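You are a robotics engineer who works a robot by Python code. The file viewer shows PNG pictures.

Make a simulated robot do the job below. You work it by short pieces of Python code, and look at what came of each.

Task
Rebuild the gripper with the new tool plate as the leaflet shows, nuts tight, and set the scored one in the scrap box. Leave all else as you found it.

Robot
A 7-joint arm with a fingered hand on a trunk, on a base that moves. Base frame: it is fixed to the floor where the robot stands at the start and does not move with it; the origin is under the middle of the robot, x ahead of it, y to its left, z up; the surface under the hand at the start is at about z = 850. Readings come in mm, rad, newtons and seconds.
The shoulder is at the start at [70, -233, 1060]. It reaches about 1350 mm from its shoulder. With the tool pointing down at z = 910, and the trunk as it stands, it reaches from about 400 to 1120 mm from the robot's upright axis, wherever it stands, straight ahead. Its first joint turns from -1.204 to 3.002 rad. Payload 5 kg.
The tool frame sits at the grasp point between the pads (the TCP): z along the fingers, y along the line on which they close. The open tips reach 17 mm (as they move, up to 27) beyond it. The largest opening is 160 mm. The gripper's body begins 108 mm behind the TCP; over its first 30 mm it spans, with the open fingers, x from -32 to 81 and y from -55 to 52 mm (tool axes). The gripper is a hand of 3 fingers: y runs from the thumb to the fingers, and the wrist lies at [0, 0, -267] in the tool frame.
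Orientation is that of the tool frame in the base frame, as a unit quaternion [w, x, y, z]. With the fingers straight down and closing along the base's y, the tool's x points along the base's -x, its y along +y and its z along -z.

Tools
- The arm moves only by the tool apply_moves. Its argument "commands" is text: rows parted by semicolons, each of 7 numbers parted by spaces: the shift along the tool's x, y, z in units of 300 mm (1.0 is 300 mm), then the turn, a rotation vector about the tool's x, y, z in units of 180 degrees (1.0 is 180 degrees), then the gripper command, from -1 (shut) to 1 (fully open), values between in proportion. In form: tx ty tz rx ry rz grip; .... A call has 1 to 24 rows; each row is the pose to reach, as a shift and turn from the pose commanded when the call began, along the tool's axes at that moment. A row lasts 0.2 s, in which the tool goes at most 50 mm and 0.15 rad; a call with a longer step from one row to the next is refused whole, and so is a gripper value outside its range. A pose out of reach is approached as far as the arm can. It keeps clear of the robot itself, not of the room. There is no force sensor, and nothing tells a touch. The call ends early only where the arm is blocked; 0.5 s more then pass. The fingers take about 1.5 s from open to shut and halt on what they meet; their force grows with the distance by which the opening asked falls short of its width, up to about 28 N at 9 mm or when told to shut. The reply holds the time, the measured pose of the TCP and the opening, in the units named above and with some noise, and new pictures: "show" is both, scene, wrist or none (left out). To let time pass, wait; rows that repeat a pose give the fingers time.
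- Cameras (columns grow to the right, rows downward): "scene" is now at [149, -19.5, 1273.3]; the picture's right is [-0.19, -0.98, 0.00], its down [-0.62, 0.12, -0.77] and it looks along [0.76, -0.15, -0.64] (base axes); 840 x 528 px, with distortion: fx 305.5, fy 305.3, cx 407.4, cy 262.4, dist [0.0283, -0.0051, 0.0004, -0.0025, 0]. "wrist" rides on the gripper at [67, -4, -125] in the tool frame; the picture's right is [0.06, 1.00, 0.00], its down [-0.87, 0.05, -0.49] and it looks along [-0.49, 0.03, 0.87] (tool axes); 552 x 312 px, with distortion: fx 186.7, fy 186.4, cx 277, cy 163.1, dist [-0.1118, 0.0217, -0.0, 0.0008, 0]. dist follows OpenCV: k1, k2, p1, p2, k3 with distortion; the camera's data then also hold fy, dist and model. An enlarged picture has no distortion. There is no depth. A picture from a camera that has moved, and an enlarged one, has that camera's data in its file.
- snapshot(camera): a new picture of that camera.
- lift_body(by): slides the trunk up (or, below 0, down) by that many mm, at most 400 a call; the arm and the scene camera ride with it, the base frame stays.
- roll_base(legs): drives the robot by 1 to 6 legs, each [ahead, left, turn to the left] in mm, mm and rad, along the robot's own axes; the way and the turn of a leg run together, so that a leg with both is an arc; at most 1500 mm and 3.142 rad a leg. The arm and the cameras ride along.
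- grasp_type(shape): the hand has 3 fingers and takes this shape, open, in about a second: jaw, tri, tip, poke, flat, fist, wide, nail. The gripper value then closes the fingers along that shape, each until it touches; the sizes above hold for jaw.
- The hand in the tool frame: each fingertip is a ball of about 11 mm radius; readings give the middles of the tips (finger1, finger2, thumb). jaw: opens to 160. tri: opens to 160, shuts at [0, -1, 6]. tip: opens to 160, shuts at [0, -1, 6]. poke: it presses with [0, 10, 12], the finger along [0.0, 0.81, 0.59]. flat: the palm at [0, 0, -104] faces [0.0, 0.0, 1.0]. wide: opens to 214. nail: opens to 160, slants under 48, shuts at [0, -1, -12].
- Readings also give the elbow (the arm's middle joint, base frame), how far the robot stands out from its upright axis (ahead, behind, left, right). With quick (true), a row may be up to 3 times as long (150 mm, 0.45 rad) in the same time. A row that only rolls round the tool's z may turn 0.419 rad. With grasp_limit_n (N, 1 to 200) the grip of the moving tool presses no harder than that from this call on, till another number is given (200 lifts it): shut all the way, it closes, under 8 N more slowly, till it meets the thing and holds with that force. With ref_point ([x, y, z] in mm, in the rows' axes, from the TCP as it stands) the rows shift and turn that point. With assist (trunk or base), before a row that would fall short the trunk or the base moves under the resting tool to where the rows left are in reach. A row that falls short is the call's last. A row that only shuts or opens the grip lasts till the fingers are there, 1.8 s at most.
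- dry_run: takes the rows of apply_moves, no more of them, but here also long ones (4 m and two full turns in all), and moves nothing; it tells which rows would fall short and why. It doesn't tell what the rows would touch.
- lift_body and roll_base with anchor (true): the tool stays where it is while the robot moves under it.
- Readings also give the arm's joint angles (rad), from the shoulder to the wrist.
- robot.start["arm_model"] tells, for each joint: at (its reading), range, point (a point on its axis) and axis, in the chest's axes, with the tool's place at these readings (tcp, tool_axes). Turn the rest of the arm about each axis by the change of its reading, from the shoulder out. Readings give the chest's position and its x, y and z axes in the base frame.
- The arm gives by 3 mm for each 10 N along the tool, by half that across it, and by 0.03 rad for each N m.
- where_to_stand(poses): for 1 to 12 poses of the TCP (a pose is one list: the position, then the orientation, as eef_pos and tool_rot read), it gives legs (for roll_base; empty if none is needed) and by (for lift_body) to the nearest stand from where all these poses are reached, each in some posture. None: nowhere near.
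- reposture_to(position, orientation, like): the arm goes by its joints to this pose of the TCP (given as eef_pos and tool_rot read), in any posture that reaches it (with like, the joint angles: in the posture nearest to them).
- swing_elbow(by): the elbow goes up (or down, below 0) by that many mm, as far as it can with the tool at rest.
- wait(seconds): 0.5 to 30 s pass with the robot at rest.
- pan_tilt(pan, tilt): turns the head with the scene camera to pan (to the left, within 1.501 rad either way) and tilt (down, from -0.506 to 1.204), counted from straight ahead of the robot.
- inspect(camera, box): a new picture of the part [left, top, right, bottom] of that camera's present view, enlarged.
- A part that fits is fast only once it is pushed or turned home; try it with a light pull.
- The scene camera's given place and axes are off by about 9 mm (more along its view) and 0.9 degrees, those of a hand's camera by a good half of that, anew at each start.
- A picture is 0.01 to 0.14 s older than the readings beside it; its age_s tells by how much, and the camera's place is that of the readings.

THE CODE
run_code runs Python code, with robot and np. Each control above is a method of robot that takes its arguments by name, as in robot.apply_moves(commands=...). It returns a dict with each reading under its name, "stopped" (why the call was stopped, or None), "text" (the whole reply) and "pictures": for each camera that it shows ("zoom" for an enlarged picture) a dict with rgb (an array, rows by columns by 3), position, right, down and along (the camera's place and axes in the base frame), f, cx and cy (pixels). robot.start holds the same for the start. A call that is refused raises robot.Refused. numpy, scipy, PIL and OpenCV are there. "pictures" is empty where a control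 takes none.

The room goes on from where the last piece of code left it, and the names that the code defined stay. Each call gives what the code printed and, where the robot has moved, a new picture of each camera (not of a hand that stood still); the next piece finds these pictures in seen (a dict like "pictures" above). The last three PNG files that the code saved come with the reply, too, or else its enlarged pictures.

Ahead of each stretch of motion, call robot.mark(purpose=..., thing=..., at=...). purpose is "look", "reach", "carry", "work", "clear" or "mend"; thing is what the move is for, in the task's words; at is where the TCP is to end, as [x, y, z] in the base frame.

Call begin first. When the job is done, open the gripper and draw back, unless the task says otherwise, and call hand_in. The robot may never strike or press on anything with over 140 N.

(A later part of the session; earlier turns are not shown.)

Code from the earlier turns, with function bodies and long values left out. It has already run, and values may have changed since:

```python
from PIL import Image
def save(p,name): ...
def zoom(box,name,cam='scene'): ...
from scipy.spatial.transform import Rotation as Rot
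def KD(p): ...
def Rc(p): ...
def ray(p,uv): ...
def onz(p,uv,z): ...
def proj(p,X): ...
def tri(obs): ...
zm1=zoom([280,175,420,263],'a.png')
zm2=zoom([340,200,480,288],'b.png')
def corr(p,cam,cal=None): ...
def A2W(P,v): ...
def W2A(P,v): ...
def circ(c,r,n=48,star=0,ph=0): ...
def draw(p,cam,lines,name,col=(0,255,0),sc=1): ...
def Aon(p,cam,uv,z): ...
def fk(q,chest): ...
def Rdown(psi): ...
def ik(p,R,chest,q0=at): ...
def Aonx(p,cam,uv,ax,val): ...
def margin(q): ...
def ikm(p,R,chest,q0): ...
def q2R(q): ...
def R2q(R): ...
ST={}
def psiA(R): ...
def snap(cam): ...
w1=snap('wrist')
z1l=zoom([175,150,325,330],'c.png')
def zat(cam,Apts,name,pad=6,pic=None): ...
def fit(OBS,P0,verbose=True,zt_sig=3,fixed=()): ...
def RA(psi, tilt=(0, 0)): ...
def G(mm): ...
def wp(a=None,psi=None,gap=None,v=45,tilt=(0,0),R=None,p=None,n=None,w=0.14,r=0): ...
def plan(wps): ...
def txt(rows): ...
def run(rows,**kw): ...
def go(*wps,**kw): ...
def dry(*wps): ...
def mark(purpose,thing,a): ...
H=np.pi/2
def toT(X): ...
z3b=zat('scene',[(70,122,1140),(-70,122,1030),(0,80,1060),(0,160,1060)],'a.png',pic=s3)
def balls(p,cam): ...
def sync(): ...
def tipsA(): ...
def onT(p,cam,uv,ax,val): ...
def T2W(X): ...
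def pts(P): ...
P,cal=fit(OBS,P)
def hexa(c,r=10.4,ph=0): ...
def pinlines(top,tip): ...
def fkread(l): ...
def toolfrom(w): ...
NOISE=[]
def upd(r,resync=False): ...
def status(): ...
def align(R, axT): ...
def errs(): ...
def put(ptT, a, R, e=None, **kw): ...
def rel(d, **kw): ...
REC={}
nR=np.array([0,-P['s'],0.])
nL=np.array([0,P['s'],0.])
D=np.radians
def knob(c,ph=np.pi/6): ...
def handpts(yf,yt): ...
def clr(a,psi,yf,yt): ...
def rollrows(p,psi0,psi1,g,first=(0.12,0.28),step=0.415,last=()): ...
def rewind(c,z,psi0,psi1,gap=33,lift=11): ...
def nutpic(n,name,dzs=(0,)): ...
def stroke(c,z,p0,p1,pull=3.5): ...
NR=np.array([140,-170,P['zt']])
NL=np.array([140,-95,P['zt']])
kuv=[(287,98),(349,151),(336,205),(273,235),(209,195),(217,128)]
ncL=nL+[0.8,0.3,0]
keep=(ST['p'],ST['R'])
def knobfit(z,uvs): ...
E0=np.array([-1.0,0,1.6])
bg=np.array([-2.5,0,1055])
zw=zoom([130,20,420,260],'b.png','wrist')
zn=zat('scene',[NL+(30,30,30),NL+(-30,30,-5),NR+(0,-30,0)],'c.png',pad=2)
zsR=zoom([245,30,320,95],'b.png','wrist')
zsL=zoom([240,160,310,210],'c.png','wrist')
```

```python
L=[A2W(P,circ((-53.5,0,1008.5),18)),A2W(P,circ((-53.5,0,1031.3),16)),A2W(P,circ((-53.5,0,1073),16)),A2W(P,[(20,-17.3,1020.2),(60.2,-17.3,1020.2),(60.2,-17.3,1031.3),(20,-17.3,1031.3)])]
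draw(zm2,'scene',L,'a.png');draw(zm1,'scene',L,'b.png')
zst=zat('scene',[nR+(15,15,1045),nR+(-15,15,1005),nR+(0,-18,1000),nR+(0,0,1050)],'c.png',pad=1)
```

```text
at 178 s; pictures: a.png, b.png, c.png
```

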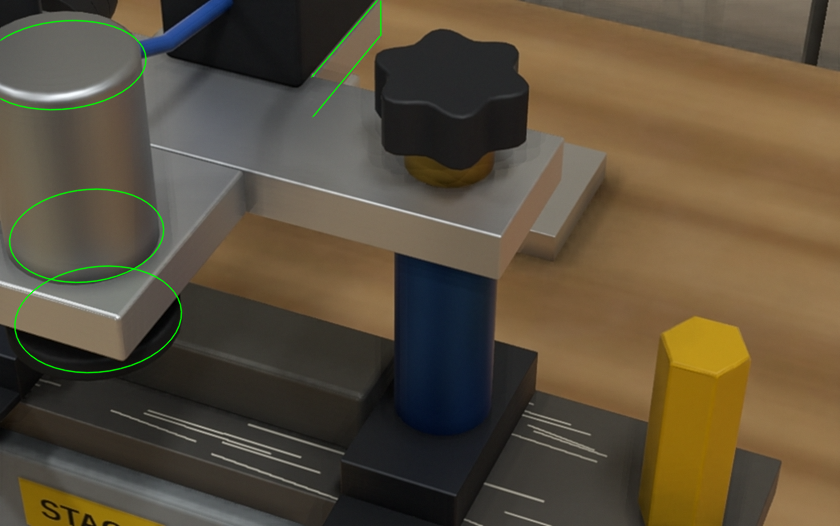

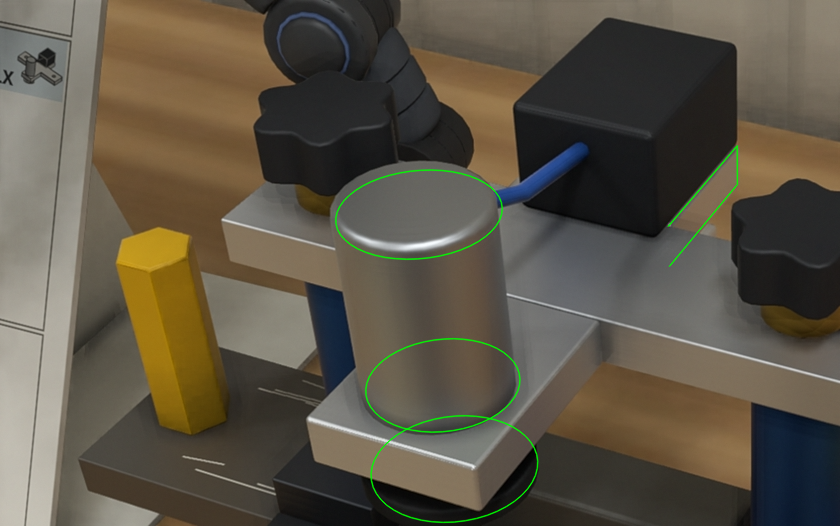

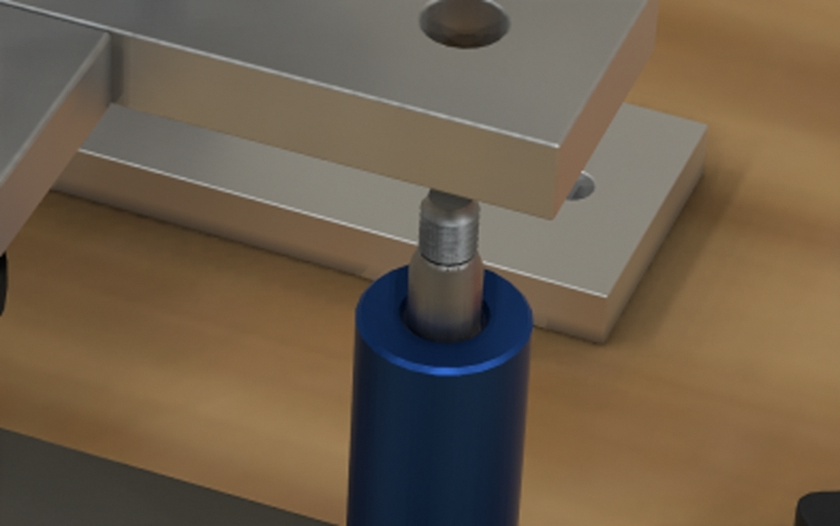

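```python
def moved(rec,a_from,a_to,rv=(0,0,0),**kw):  # commanded pose rec, carried rigidly: point a_from goes to a_to, turned by rv (gripper axes)
    Rz=Rot.from_rotvec([0,0,P['yaw']]).as_matrix(); Q=Rz@Rot.from_rotvec(rv).as_matrix()@Rz.T
    return wp(p=A2W(P,a_to)+Q@(rec['cp']-A2W(P,a_from)),R=Q@rec['cR'],**kw)
be=np.array([60.2,0,1020.2]); BR=np.array([20,-275,P['zt']]); th=(0,D(8.15),0)
W_=[moved(REC['bridge0'],be,be+[0,0,50],v=20,r=8),moved(REC['bridge0'],be,(30,-250,1065),v=38,r=60),moved(REC['bridge0'],be,BR+[0,0,50],th,v=35),moved(REC['bridge0'],be,BR+[0,0,8],th,v=15)]
dry(*W_)
mark('carry','bridge',BR+[-57,0,44])
go(*W_)
zb=zat('scene',[BR+(10,0,60),BR+(-160,0,0),BR+(-60,90,0),BR+(-60,-90,0)],'a.png',pad=2)
```

```text
16 rows
every row is in reach
fingertips at the last pose, as now bent (base frame): [[324.0, -134.0, 904.0], [335.0, -106.0, 904.0], [466.0, -152.0, 886.0]]
t 181.8 A [ -38.27 -273.11  899.96] psi 1.568 err [-1.9   1.89  0.26] rerr [ 0.  -1.5 -2.5] gap 118.7 tips [[15.7, 71.3, 6.0], [-15.0, 68.2, 5.9], [-0.4, -71.1, 5.7]] 
   q [2.032, 0.607, -2.096, 2.21, -1.127, 0.288, 0.206] stop None
at 182 s; pictures: scene, wrist, a.png
```

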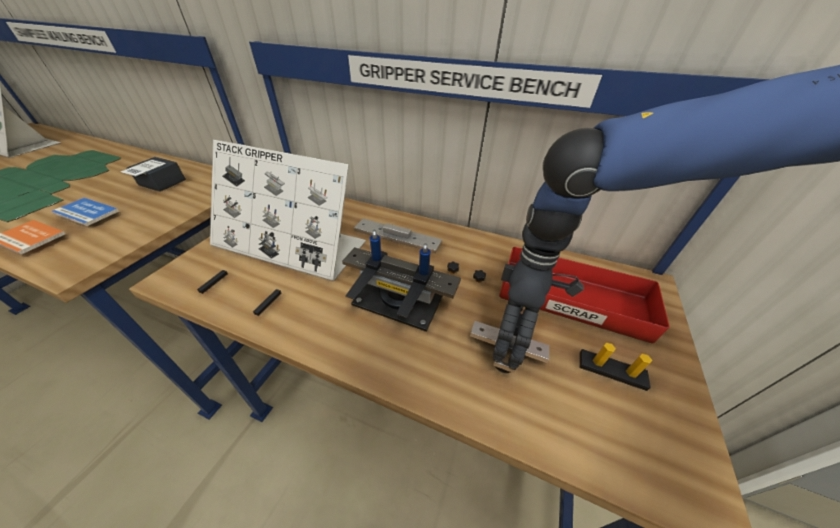

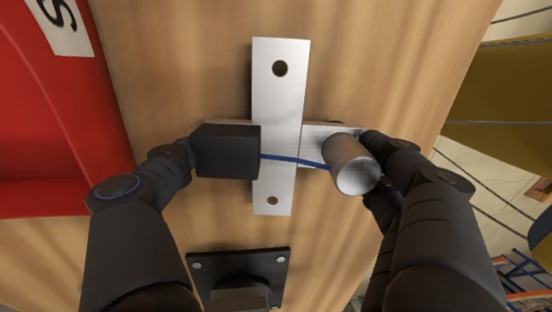

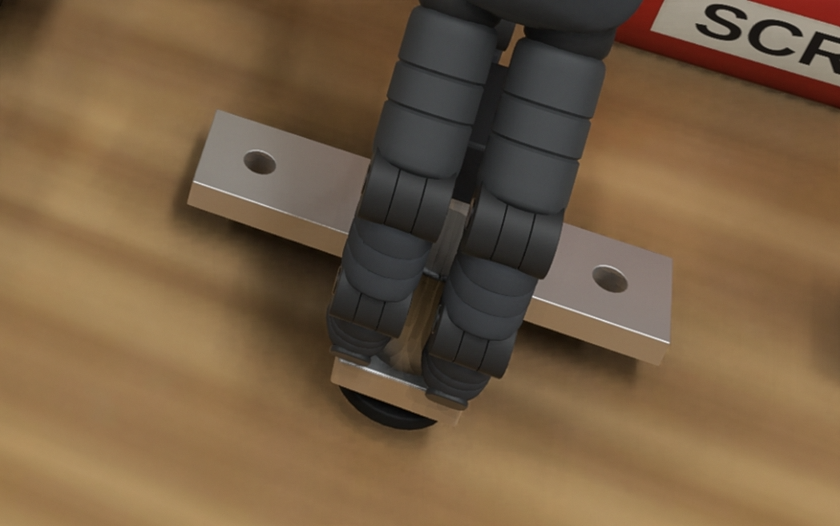

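```python
go(moved(REC['bridge0'],be,BR+[0,0,-0.8],th,n=3))
REC['bridgeT']=dict(cp=ST['cp'].copy(),cR=ST['cR'].copy(),p=ST['p'].copy(),R=ST['R'].copy())
wb1=ST['w']; save(wb1,'b.png')
mark('clear','bridge',BR+[-57,0,120])
go(wp(gap=140,n=1))
wb2=ST['w']
zb=zat('scene',[BR+(10,0,60),BR+(-160,0,0),BR+(-60,90,0),BR+(-60,-90,0)],'a.png',pad=2)
```

```text
t 182.7 A [ -37.76 -274.61  892.94] psi 1.572 err [-1.39  0.39  2.03] rerr [ 1.5 -2.9  1. ] gap 118.7 tips [[15.7, 71.3, 6.0], [-15.0, 68.2, 5.9], [-0.4, -71.1, 5.7]] 
   q [2.018, 0.609, -2.101, 2.206, -1.124, 0.274, 0.199] stop None
t 184.1 A [ -37.91 -274.82  892.65] psi 1.572 err [-1.54  0.18  1.75] rerr [ 1.5 -2.   0.9] gap 141.6 tips [[15.2, 80.1, 7.2], [-14.9, 80.9, 6.5], [-0.4, -83.5, 5.5]] 
   q [2.016, 0.609, -2.101, 2.204, -1.124, 0.274, 0.197] stop None
at 184 s; pictures: scene, wrist, b.png, a.png
```

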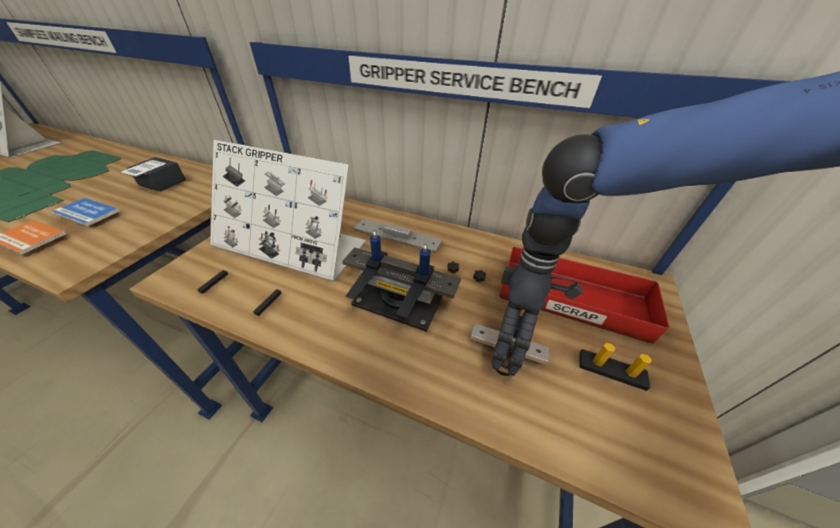

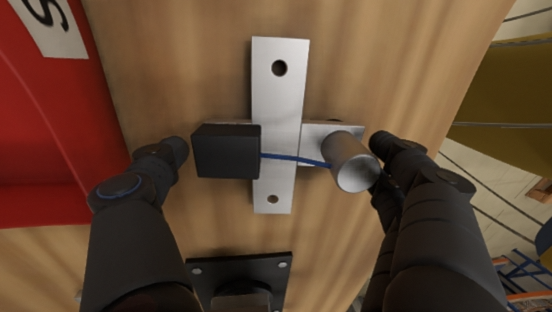

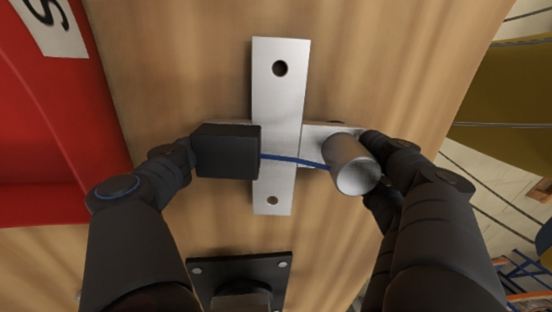

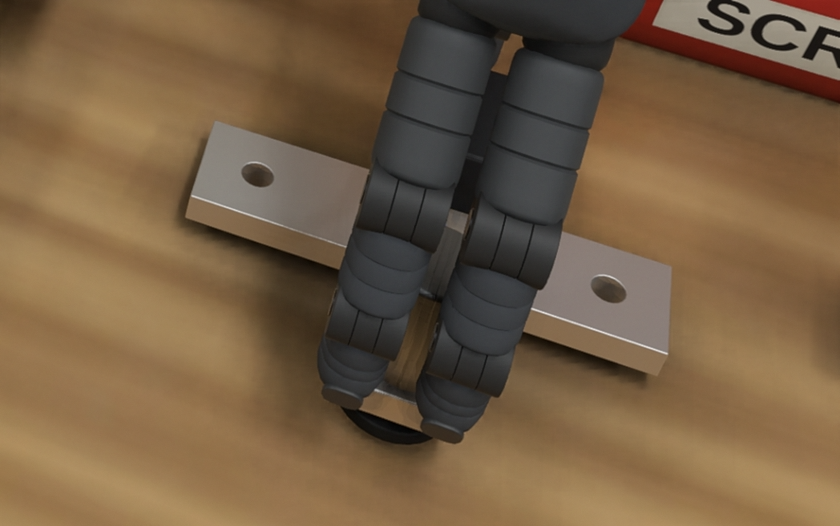

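```python
axS=np.array([0,-np.sin(D(3)),np.cos(D(3))]); Rs=align(RA(H),axS); cS=np.array([-0.5,2.6,5.5])  # spacer axis and its point between the fingertips
EW=(A2W(P,E0)-A2W(P,(0,0,0)),np.eye(3))
mark('reach','right spacer',nR+[3,0,998])
go(wp(p=ST['cp']-45*ST['cR'][:,2],v=22),wp((-20,-230,1090),gap=100,R=Rs,r=60),put(cS,nR+[0,0,1085],Rs,EW,gap=50,r=25),put(cS,nR+[0,0,1020],Rs,EW,gap=42,v=28),put(cS,nR+[0,0,992],Rs,EW,v=15))
zw=zoom([210,100,350,220],'b.png','wrist')
draw(zw,'wrist',[A2W(P,circ(nR+[0,0,1020.2],12)),A2W(P,circ(nR+[0,0,1039.5],3))]+balls(zw,'wrist'),'b.png',sc=1.6)
```

```text
t 187.6 A [  4.62 -60.8  996.22] psi 1.569 err [ 0.73 -0.22  0.46] rerr [ 2.3 -1.2 -1.8] gap 41.6 tips [[13.9, 31.3, 6.2], [-15.3, 31.6, 7.4], [-0.5, -32.6, 5.2]] 
   q [2.094, 0.25, -1.965, 1.902, -1.148, 0.442, 0.305] stop None
at 188 s; pictures: scene, wrist, b.png
```

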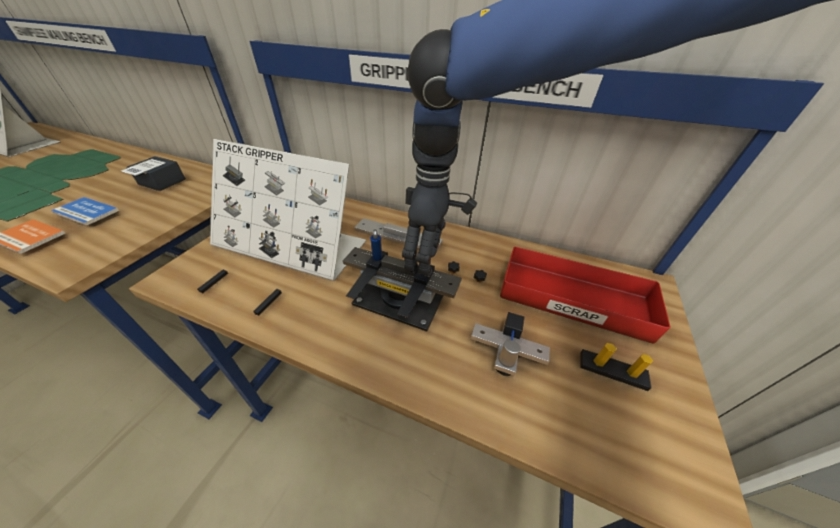

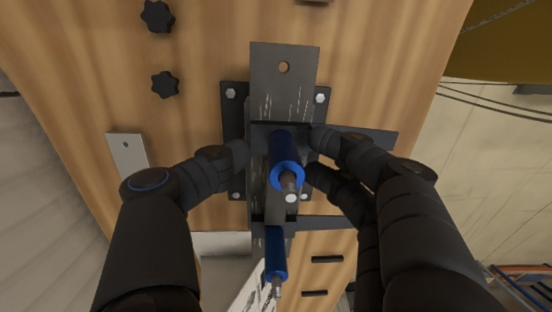

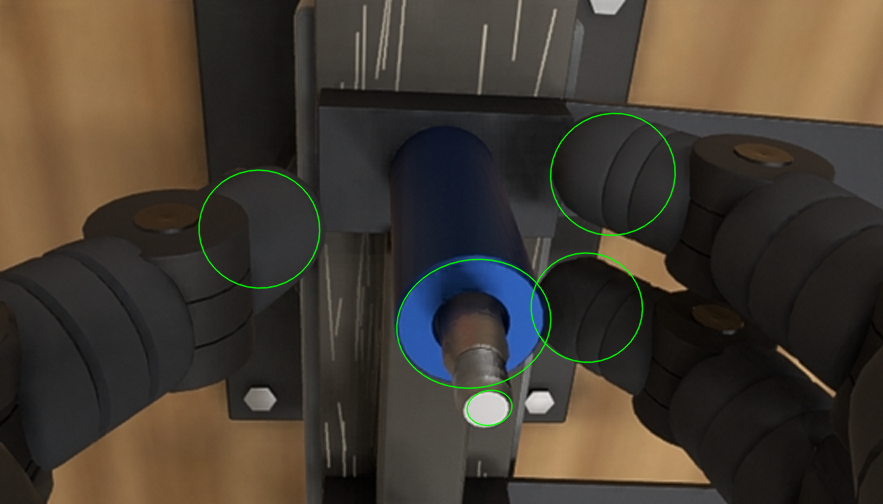

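```python
def rec(): return dict(cp=ST['cp'].copy(),cR=ST['cR'].copy(),p=ST['p'].copy(),R=ST['R'].copy(),w=ST['w'])
go(wp(gap=0,n=1),wp(n=1))
REC['spR0']=rec()
SR=np.array([235,-170,P['zt']]); SL=np.array([235,-95,P['zt']])
mark('carry','right spacer',SR+[3,0,38])
go(rel((0,0,8),v=8),rel((0,0,92),v=17))
zw=zoom([230,100,330,200],'b.png','wrist')
za=zat('scene',[nR+(30,20,1110),nR+(-30,20,1030),nR+(0,-30,1030)],'a.png',pad=2)
```

```text
t 189.6 A [  2.64 -60.79 997.65] psi 1.568 err [-1.24 -0.22  1.89] rerr [ 2.8 -1.  -3.3] gap 13.7 tips [[15.2, 15.9, 6.8], [-15.1, 16.1, 6.3], [-0.6, -18.0, 4.0]] 
   q [2.096, 0.25, -1.965, 1.902, -1.148, 0.442, 0.305] stop None
t 191.3 A [   2.36  -59.86 1089.19] psi 1.570 err [-1.52  0.71  1.44] rerr [ 4.8 -0.2 -1.3] gap 13.4 tips [[14.8, 15.1, 5.9], [-15.1, 14.9, 5.6], [-0.6, -18.0, 4.0]] 
   q [2.199, 0.26, -1.915, 1.866, -1.211, 0.572, 0.267] stop None
at 191 s; pictures: scene, wrist, b.png, a.png
```

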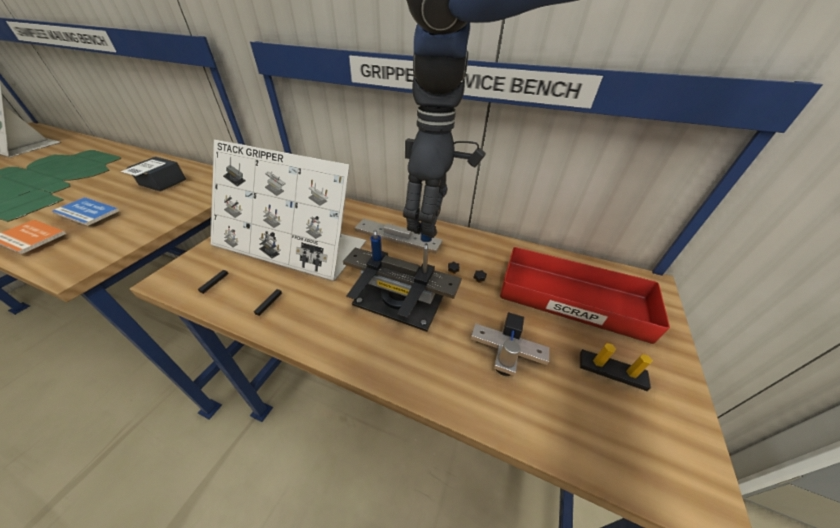

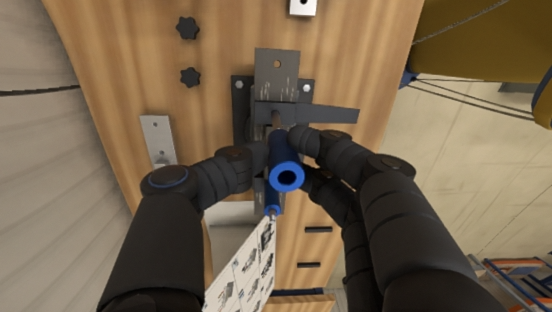

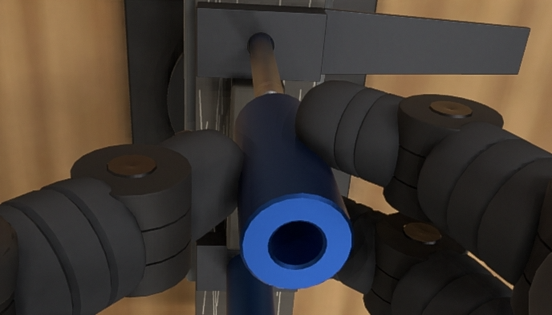

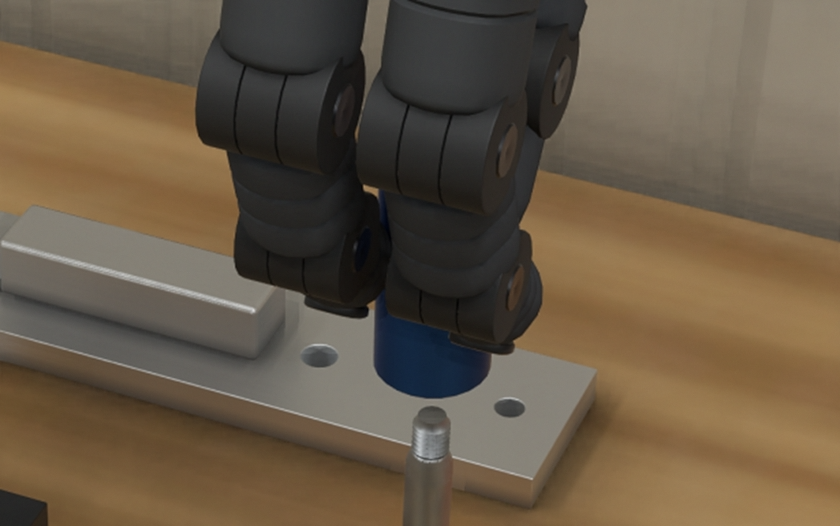

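```python
stop_=onT(zw,'wrist',(297,241),2,-22.8); print(stop_,np.linalg.norm(onT(zw,'wrist',(242,243),2,-22.8)-onT(zw,'wrist',(352,239),2,-22.8)))
sbot=onT(zw,'wrist',(271,126),2,37.2); print(sbot, onT(za,'scene',(432,365),2,37.2))
draw(zw,'wrist',[T2W(circ(stop_,11.7)),T2W(circ(sbot,11.7))],'b.png',sc=1.6)
```

```text
[ -0.31   5.19 -22.8 ] 22.68112451931846
[ 0.68  0.49 37.2 ] [-0.33 -0.06 37.2 ]
at 191 s; pictures: b.png
```

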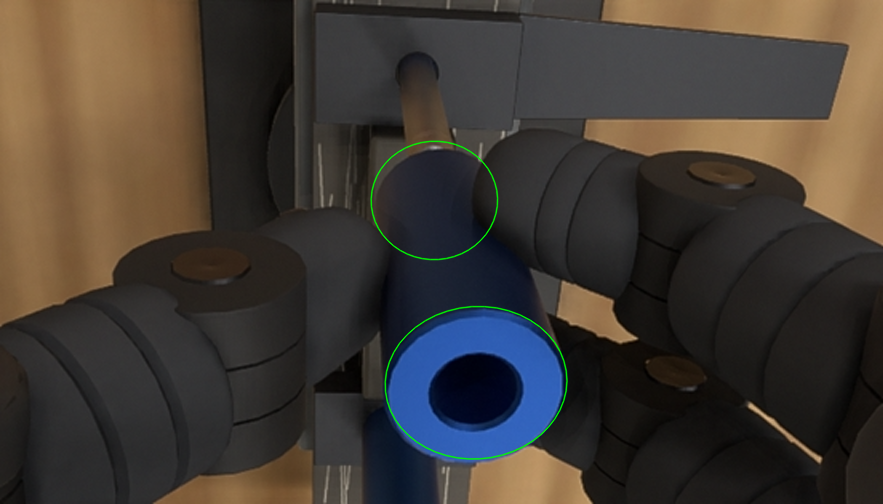

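```python
sb=nR+[0,0,P['zt1']]
go(moved(REC['spR0'],sb,(60,-90,1050),r=50),moved(REC['spR0'],sb,SR+[0,0,90],r=50),moved(REC['spR0'],sb,SR+[0,0,12],v=26),moved(REC['spR0'],sb,SR+[0,0,-0.8],v=5))
REC['spRT']=rec()
zw=zoom([230,100,330,200],'b.png','wrist')
mark('clear','right spacer',SR+[3,0,100])
go(wp(gap=42,n=1))
zw=zoom([230,100,330,200],'c.png','wrist')
```

```text
t 194.3 A [ 236.61 -171.67  887.71] psi 1.570 err [-2.28 -1.17  2.78] rerr [ 2.6 -3.7 -0.9] gap 12.8 tips [[14.8, 15.1, 5.9], [-15.1, 14.9, 5.6], [-0.6, -18.0, 4.0]] 
   q [1.96, 0.323, -2.215, 1.496, -1.091, 0.447, -0.183] stop None
t 195.4 A [ 236.53 -171.68  887.91] psi 1.570 err [-2.35 -1.18  2.98] rerr [ 2.7 -3.8 -1.1] gap 42.4 tips [[14.3, 31.2, 5.8], [-14.7, 32.6, 7.2], [-0.4, -33.1, 5.2]] 
   q [1.96, 0.323, -2.215, 1.496, -1.091, 0.447, -0.183] stop None
at 195 s; pictures: scene, wrist, b.png, c.png
```

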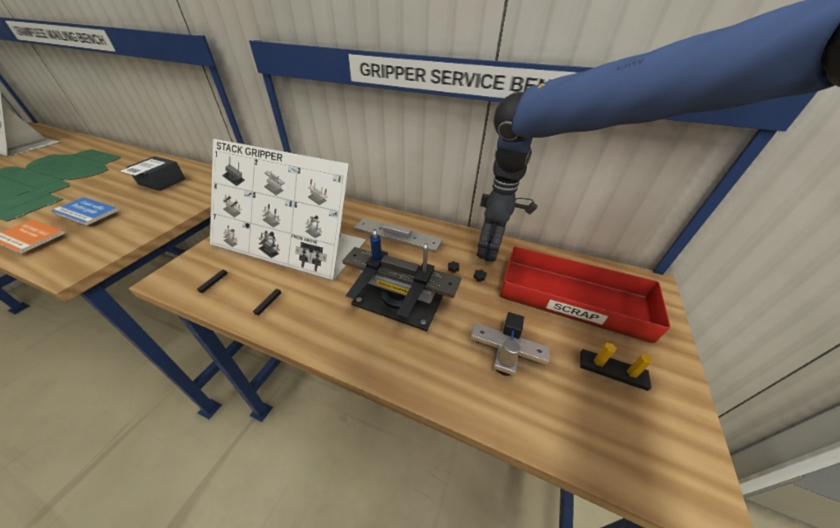

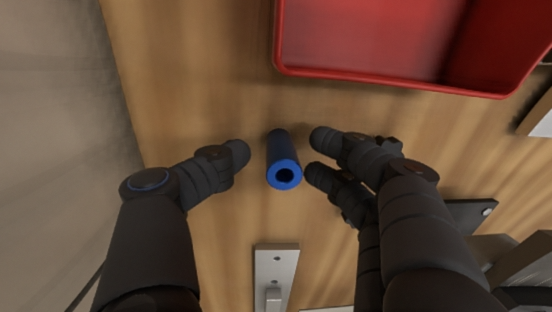

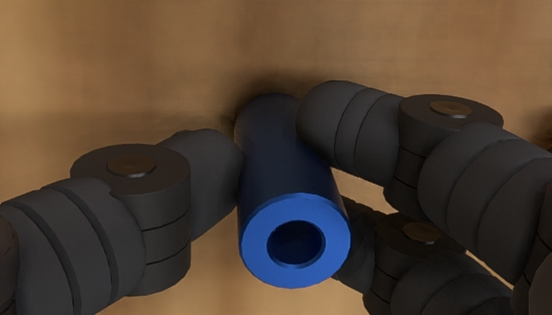

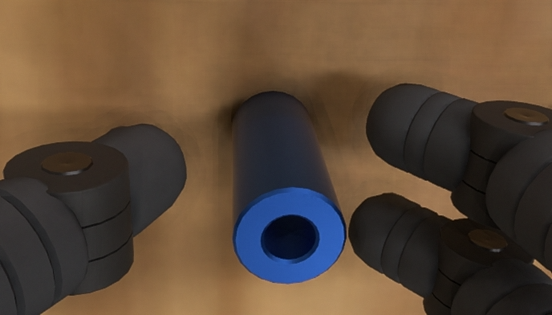

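```python
sbL=nL+[0,0,P['zt1']]
mark('reach','left spacer',nL+[3,0,998])
go(rel((0,0,55),v=20),moved(REC['spR0'],sb,(200,-140,1060),r=60),moved(REC['spR0'],sb,sbL+[0,0,105],r=25),moved(REC['spR0'],sb,sbL+[0,0,28],v=28),moved(REC['spR0'],sb,sbL,v=15))
zw=zoom([210,100,350,220],'c.png','wrist')
go(wp(gap=0,n=1),wp(n=1))
REC['spL0']=rec()
mark('carry','left spacer',SL+[3,0,38])
go(rel((0,0,8),v=8),rel((0,0,92),v=17))
zw=zoom([230,100,330,200],'b.png','wrist')
draw(zw,'wrist',[T2W(circ(stop_,11.7)),T2W(circ((-0.9,1.7,37.2),11.7))],'b.png',sc=1.6)
```

```text
t 199.8 A [  2.98  57.55 996.56] psi 1.571 err [-0.91 -2.03  0.81] rerr [ 2.1 -4.8  0.1] gap 41.9 tips [[14.3, 31.2, 5.8], [-14.7, 32.6, 7.2], [-0.4, -33.1, 5.2]] 
   q [2.054, 0.049, -1.934, 1.681, -1.166, 0.489, 0.302] stop None
t 201.7 A [  3.36  57.68 996.38] psi 1.571 err [-0.52 -1.9   0.63] rerr [ 2.4 -4.7 -0.1] gap 12.9 tips [[14.8, 15.5, 5.7], [-15.0, 14.9, 5.7], [1.1, -18.0, 3.5]] 
   q [2.054, 0.051, -1.934, 1.681, -1.166, 0.487, 0.302] stop None
t 203.5 A [   4.79   59.38 1090.2 ] psi 1.569 err [ 0.9  -0.2   2.44] rerr [ 3.5 -0.6 -2.2] gap 12.5 tips [[14.8, 15.5, 5.7], [-15.0, 14.9, 5.7], [-0.1, -16.9, 4.2]] 
   q [2.159, 0.056, -1.888, 1.637, -1.232, 0.611, 0.255] stop None
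at 204 s; pictures: scene, wrist, c.png, b.png
```

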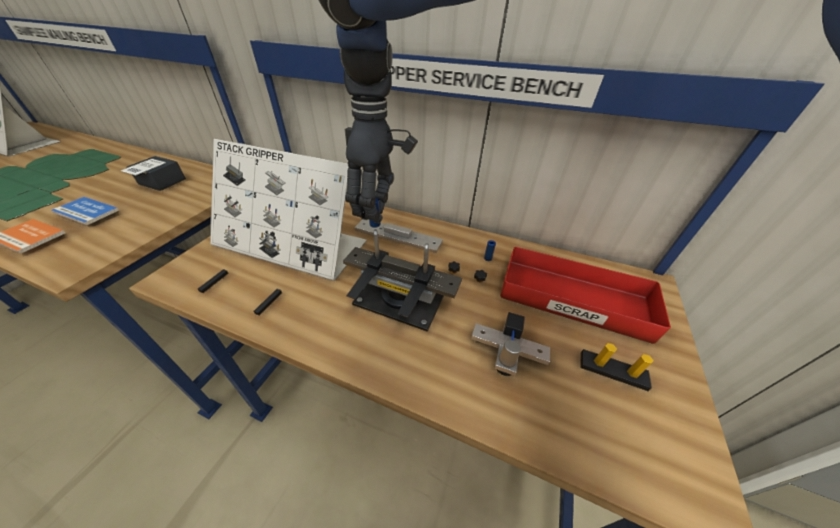

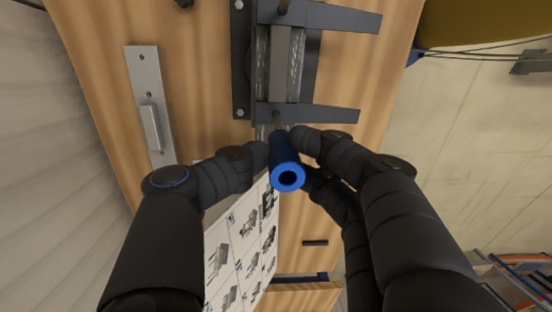

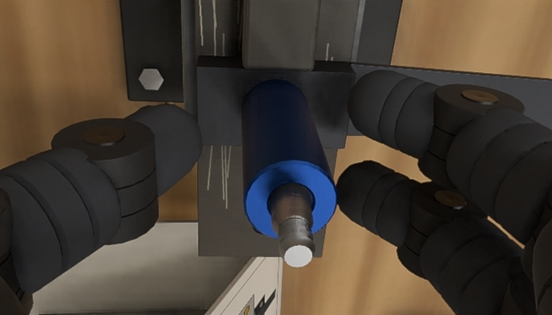

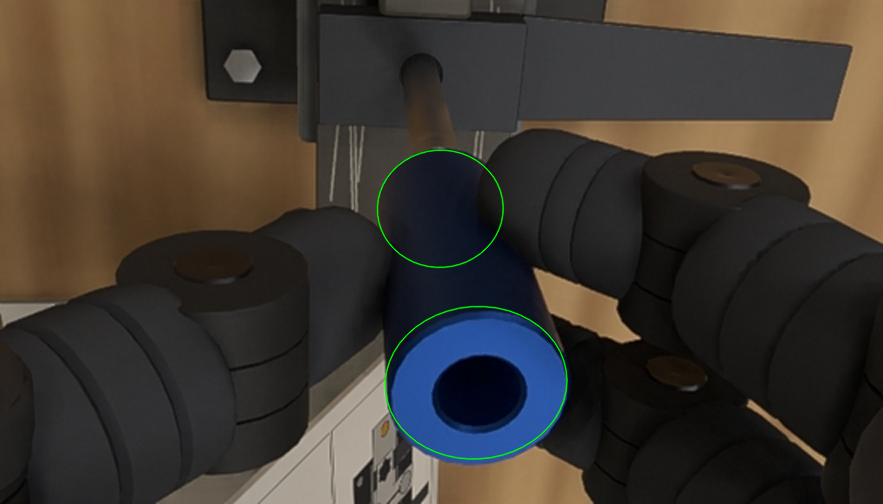

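```python
go(moved(REC['spL0'],sbL,(70,20,1052),r=50),moved(REC['spL0'],sbL,SL+[0,0,130],r=60),moved(REC['spL0'],sbL,SL+[0,0,12],v=30),moved(REC['spL0'],sbL,SL+[0,0,-2],v=5))
REC['spLT']=rec()
mark('clear','left spacer',SL+[3,0,100])
go(wp(gap=42,n=1))
zw=zoom([230,100,330,200],'c.png','wrist')
zt1=zat('scene',[nR+(30,20,975),nR+(-60,20,940),nR+(0,-25,935),nR+(30,-20,975)],'a.png',pad=1)
zt2=zat('scene',[nL+(30,20,1045),nL+(-130,20,940),nR+(-130,-25,935),nR+(30,-20,1045)],'b.png',pad=1)
```

```text
t 206.7 A [237.59 -95.84 885.11] psi 1.569 err [-1.3  -0.34  1.38] rerr [ 3.8 -2.1 -1.9] gap 12.5 tips [[14.8, 15.5, 5.7], [-15.0, 14.9, 5.7], [-0.1, -16.9, 4.2]] 
   q [1.93, 0.201, -2.197, 1.389, -1.093, 0.487, -0.152] stop None
t 207.9 A [237.58 -95.85 885.61] psi 1.569 err [-1.31 -0.35  1.88] rerr [ 4.  -2.8 -2. ] gap 41.2 tips [[14.8, 31.1, 5.5], [-15.4, 32.2, 6.4], [-0.2, -32.6, 5.3]] 
   q [1.932, 0.201, -2.197, 1.389, -1.093, 0.487, -0.154] stop None
at 208 s; pictures: scene, wrist, c.png, a.png, b.png
```

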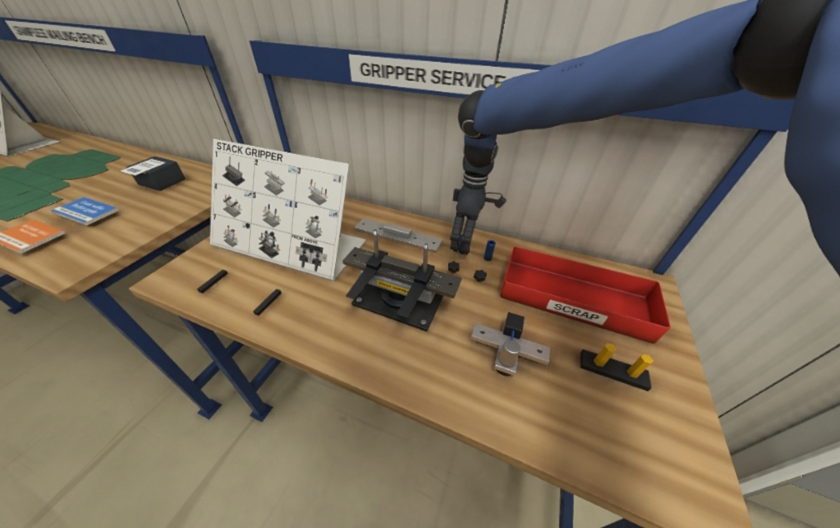

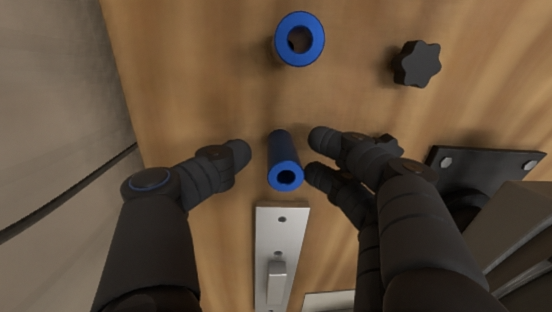

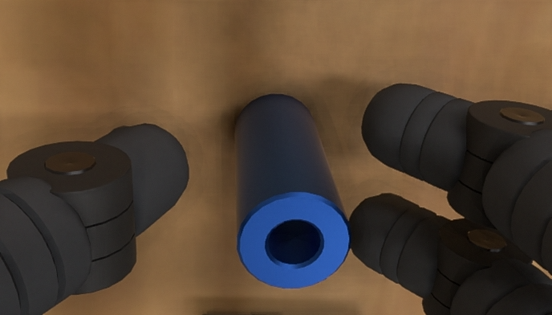

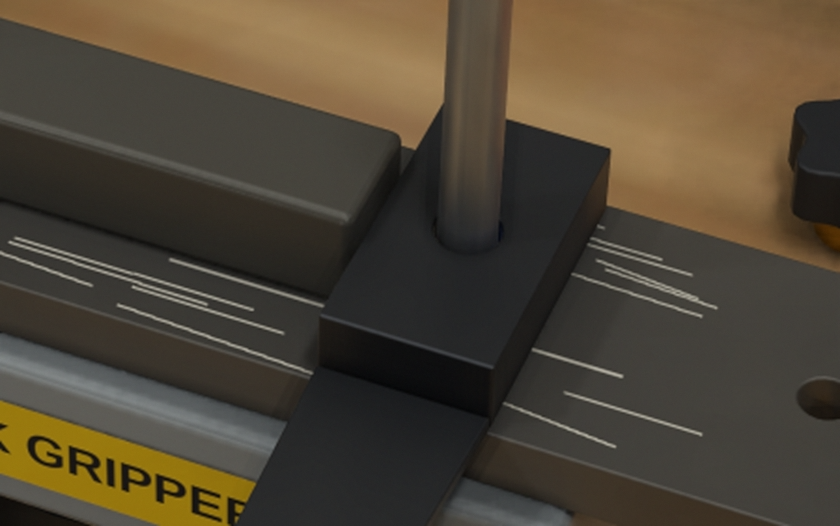

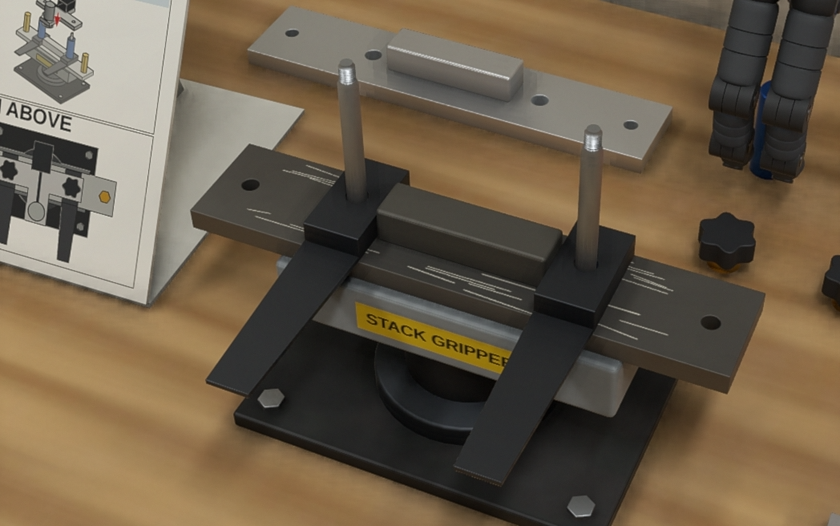

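```python
for n,uv in dict(FL=(321,317),FR=(495,366),BR=(610,149)).items(): print(n,Aon(zt1,'scene',uv,P['zt1']))
x0=Aon(zt1,'scene',(321,317),P['zt1'])[0]; x1=Aon(zt1,'scene',(495,366),P['zt1'])[0]
print('blade root',Aonx(zt1,'scene',(319,366),0,x0),Aonx(zt1,'scene',(489,416),0,x1),'bottom',Aonx(zt1,'scene',(489,432),0,x1),Aonx(zt1,'scene',(607,207),1,-75))
print('stud tops',Aonx(zt2,'scene',(346,64),0,0),Aonx(zt2,'scene',(594,129),0,0))
print(tri([(corr(zt2,'scene'),(594,129)),(corr(zsR,'wrist'),(265,188))]),W2A(P,tri([(corr(zt2,'scene'),(594,129)),(corr(zsR,'wrist'),(265,188))])[0]),W2A(P,tri([(corr(zt2,'scene'),(346,64)),(corr(zsL,'wrist'),(261,194))])[0]))
Image.fromarray(z3b['rgb']).crop((330,270,530,500)).resize((800,920),Image.BICUBIC).save('a.png')
```

```text
FL [-28.91 -46.07 960.12]
FR [-28.06 -75.32 960.12]
BR [ 26.84 -74.97 960.12]
blade root [-28.91 -45.94 948.97] [-28.06 -74.86 948.61] bottom [-28.06 -75.03 945.01] [ 27.92 -75.   945.96]
stud tops [  -0.     60.15 1038.9 ] [   0.    -60.32 1039.5 ]
(array([ 483.73,   65.03, 1039.82]), [0.41275431328538936, 0.4127543132853902]) [  -0.49  -60.05 1039.82] [  -0.5    60.4  1039.77]
at 208 s; pictures: a.png
```

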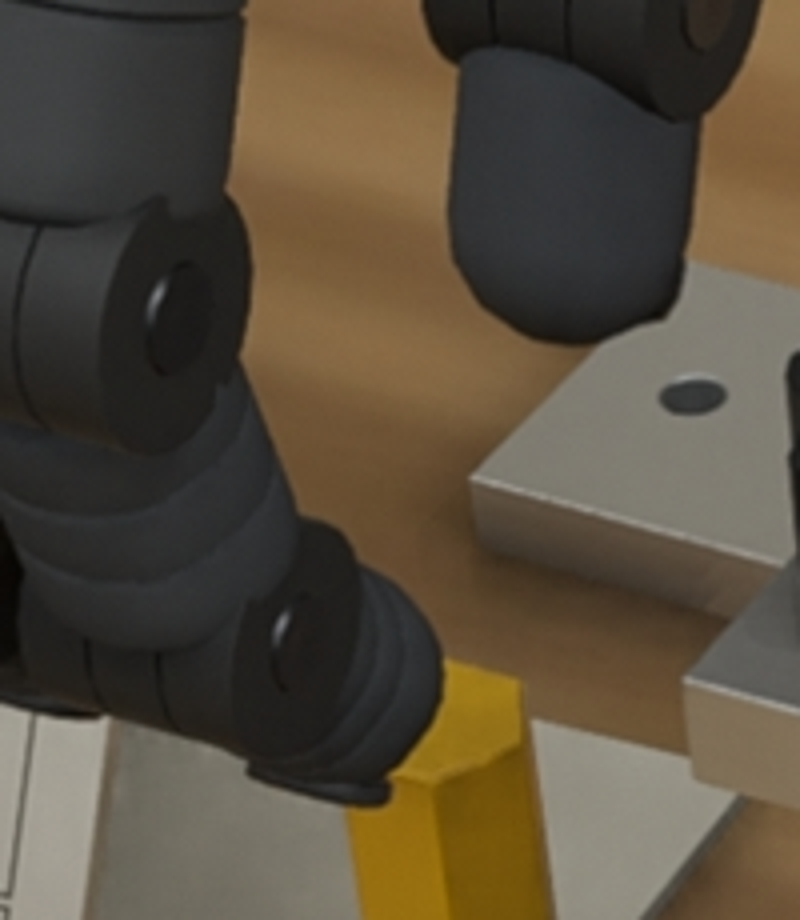

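```python
tg=nR+[0,0,966.3]
W_=[rel((0,0,55),v=20),wp((200,-90,1050),D(150),gap=60,r=50),wp((40,-62,1100),D(240),gap=76,r=35),wp(nR+[0,0,1065]-E0,D(270),r=10),wp(tg+[0,0,30]-E0,v=25),wp(tg+[0,0,8]-E0,v=11)]
dry(*W_)
mark('reach','right tine',tg)
go(*W_)
zt=zat('scene',[nR+(55,20,990),nR+(-70,20,945),nR+(0,-30,935),nR+(55,-25,975)],'a.png',pad=1)
zw=zoom([180,90,380,210],'b.png','wrist')
def blk(n,z): return np.array([n+(-28,-14.75,z),n+(28,-14.75,z),n+(28,14.75,z),n+(-28,14.75,z),n+(-28,-14.75,z)])
draw(zw,'wrist',[A2W(P,blk(nR,P['zt1']))]+balls(zw,'wrist'),'b.png',sc=1.6); print(tipsA())
```

```text
32 rows
every row is in reach
fingertips at the last pose, as now bent (base frame): [[518.0, 72.0, 968.0], [512.0, 43.0, 968.0], [452.0, 72.0, 968.0]]
t 215.3 A [  0.72 -61.06 974.14] psi 4.707 err [-0.28 -0.98  1.44] rerr [-3.5 -1.6 -5.7] gap 75.4 tips [[14.8, 48.9, 5.7], [-15.2, 48.0, 6.2], [0.2, -50.4, 4.2]] 
   q [2.323, 0.089, -2.307, 1.965, -0.721, 0.469, -2.677] stop None
[[ 49.71 -46.56 968.47]
 [ 48.64 -76.55 968.07]
 [-49.68 -60.58 969.86]]
at 215 s; pictures: scene, wrist, a.png, b.png
```

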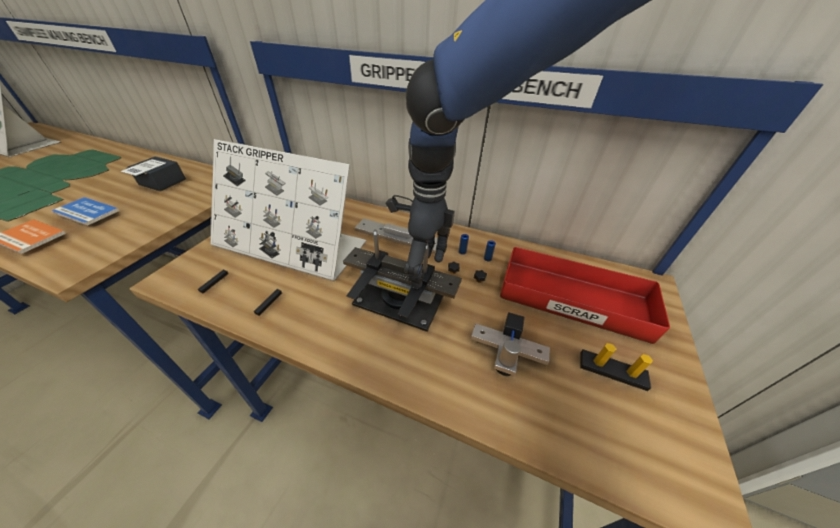

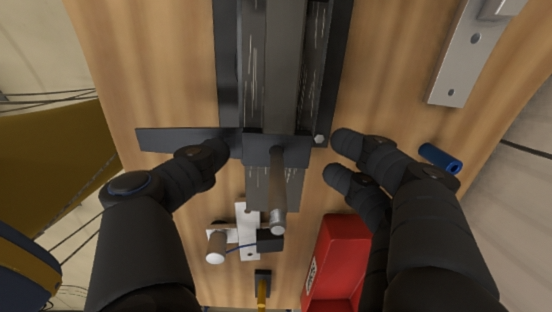

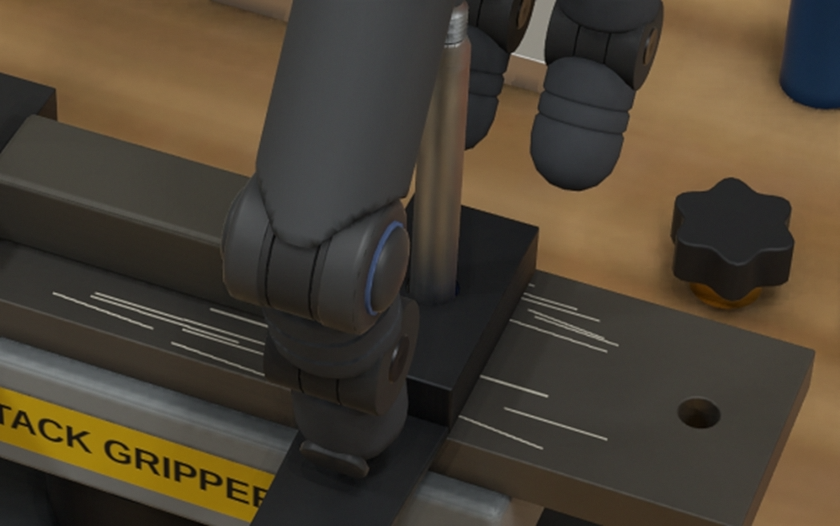

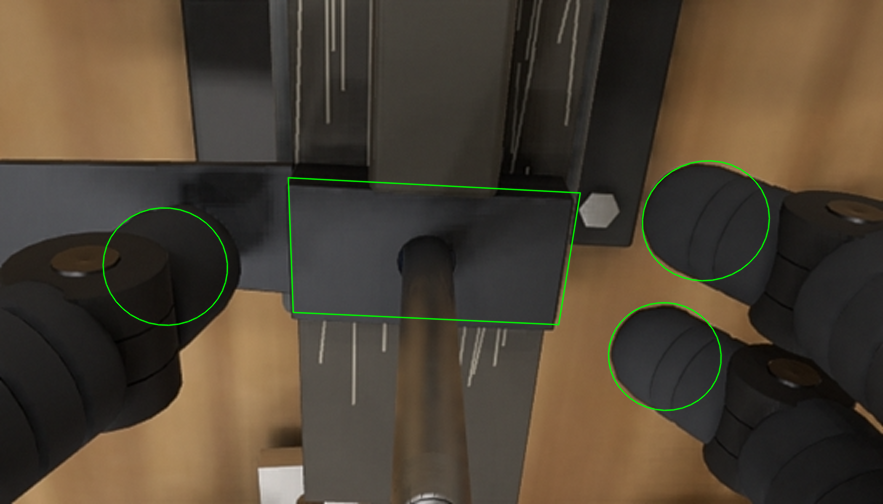

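```python
go(rel((0,-0.3,-8.5),gap=68,n=2),wp(gap=0,n=1),wp(n=1)); print(tipsA())
REC['tR0']=rec()
zw0=zoom([180,90,380,210],'c.png','wrist')
TR=np.array([-180,-90,P['zt']]); TL=np.array([-180,110,P['zt']])
mark('carry','right tine',TR+[0,0,21])
go(rel((0,0,8),v=4),rel((0,0,26),v=9))
zt=zat('scene',[nR+(55,20,1010),nR+(-130,20,945),nR+(0,-30,935),nR+(55,-25,975)],'a.png',pad=1)
zw=zoom([180,90,380,210],'b.png','wrist')
```

```text
t 217.2 A [  0.73 -60.38 966.27] psi 4.708 err [-0.27  0.    2.07] rerr [-2.6  0.6 -4.1] gap 51.4 tips [[14.8, 34.0, 5.7], [-14.6, 35.1, 6.3], [0.2, -38.0, 3.9]] 
   q [2.313, 0.087, -2.309, 1.963, -0.717, 0.461, -2.677] stop None
[[ 34.78 -45.73 960.51]
 [ 35.76 -75.14 959.99]
 [-37.28 -60.03 962.39]]
t 218.5 A [ -1.82 -57.91 992.76] psi 4.709 err [-2.82  2.47  2.56] rerr [-2.4 -0.3 -3.1] gap 29.0 tips [[15.0, 13.2, 0.0], [-15.0, 11.1, 0.4], [-0.4, -13.8, -1.2]] 
   q [2.344, 0.098, -2.292, 1.963, -0.73, 0.496, -2.677] stop None
at 219 s; pictures: scene, wrist, c.png, a.png, b.png
```

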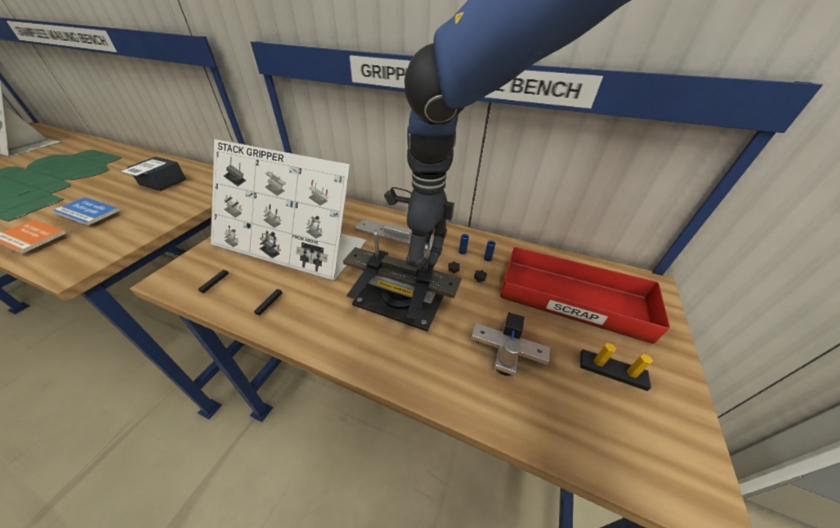

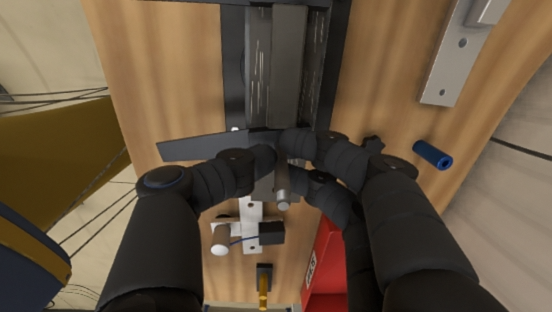

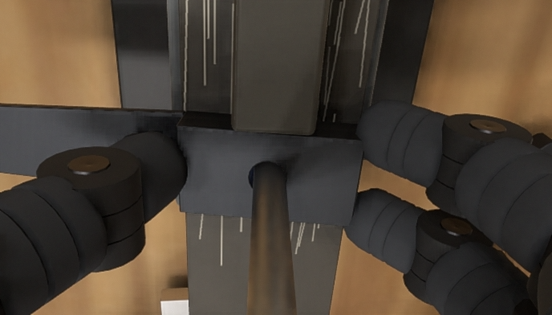

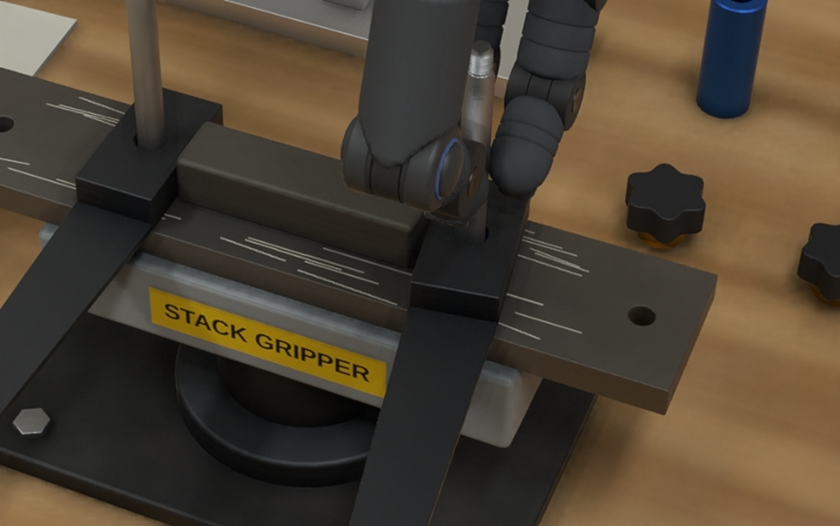

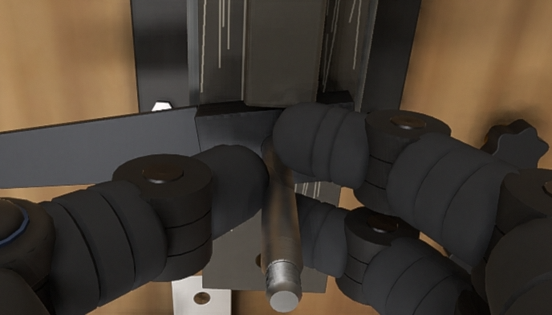

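```python
mark('mend','right tine',tg+[0,0,26])
go(wp(gap=50,n=1))
zt=zat('scene',[nR+(55,20,1010),nR+(-70,20,945),nR+(0,-30,935),nR+(55,-25,975)],'a.png',pad=1)
zw=zoom([180,90,380,210],'b.png','wrist')
draw(zt,'scene',balls(zt,'scene')+[A2W(P,blk(nR,P['zt1']))],'a.png',sc=1.3)
draw(zw,'wrist',[A2W(P,blk(nR,P['zt1']))]+balls(zw,'wrist'),'b.png',sc=1.6)
N=np.array(NOISE);print(N.mean(0),N.std(0))
```

```text
t 219.5 A [ -0.77 -57.83 992.87] psi 4.707 err [-1.77  2.55  2.67] rerr [-2.3 -3.6 -5.5] gap 49.6 tips [[15.4, 35.1, 6.2], [-14.5, 35.2, 6.0], [0.6, -36.5, 4.8]] 
   q [2.344, 0.096, -2.293, 1.962, -0.731, 0.496, -2.679] stop None
[-0.14  0.2   0.79 -0.49  1.46  0.35] [0.94 0.84 0.79 1.39 1.35 1.42]
at 220 s; pictures: scene, wrist, a.png, b.png
```

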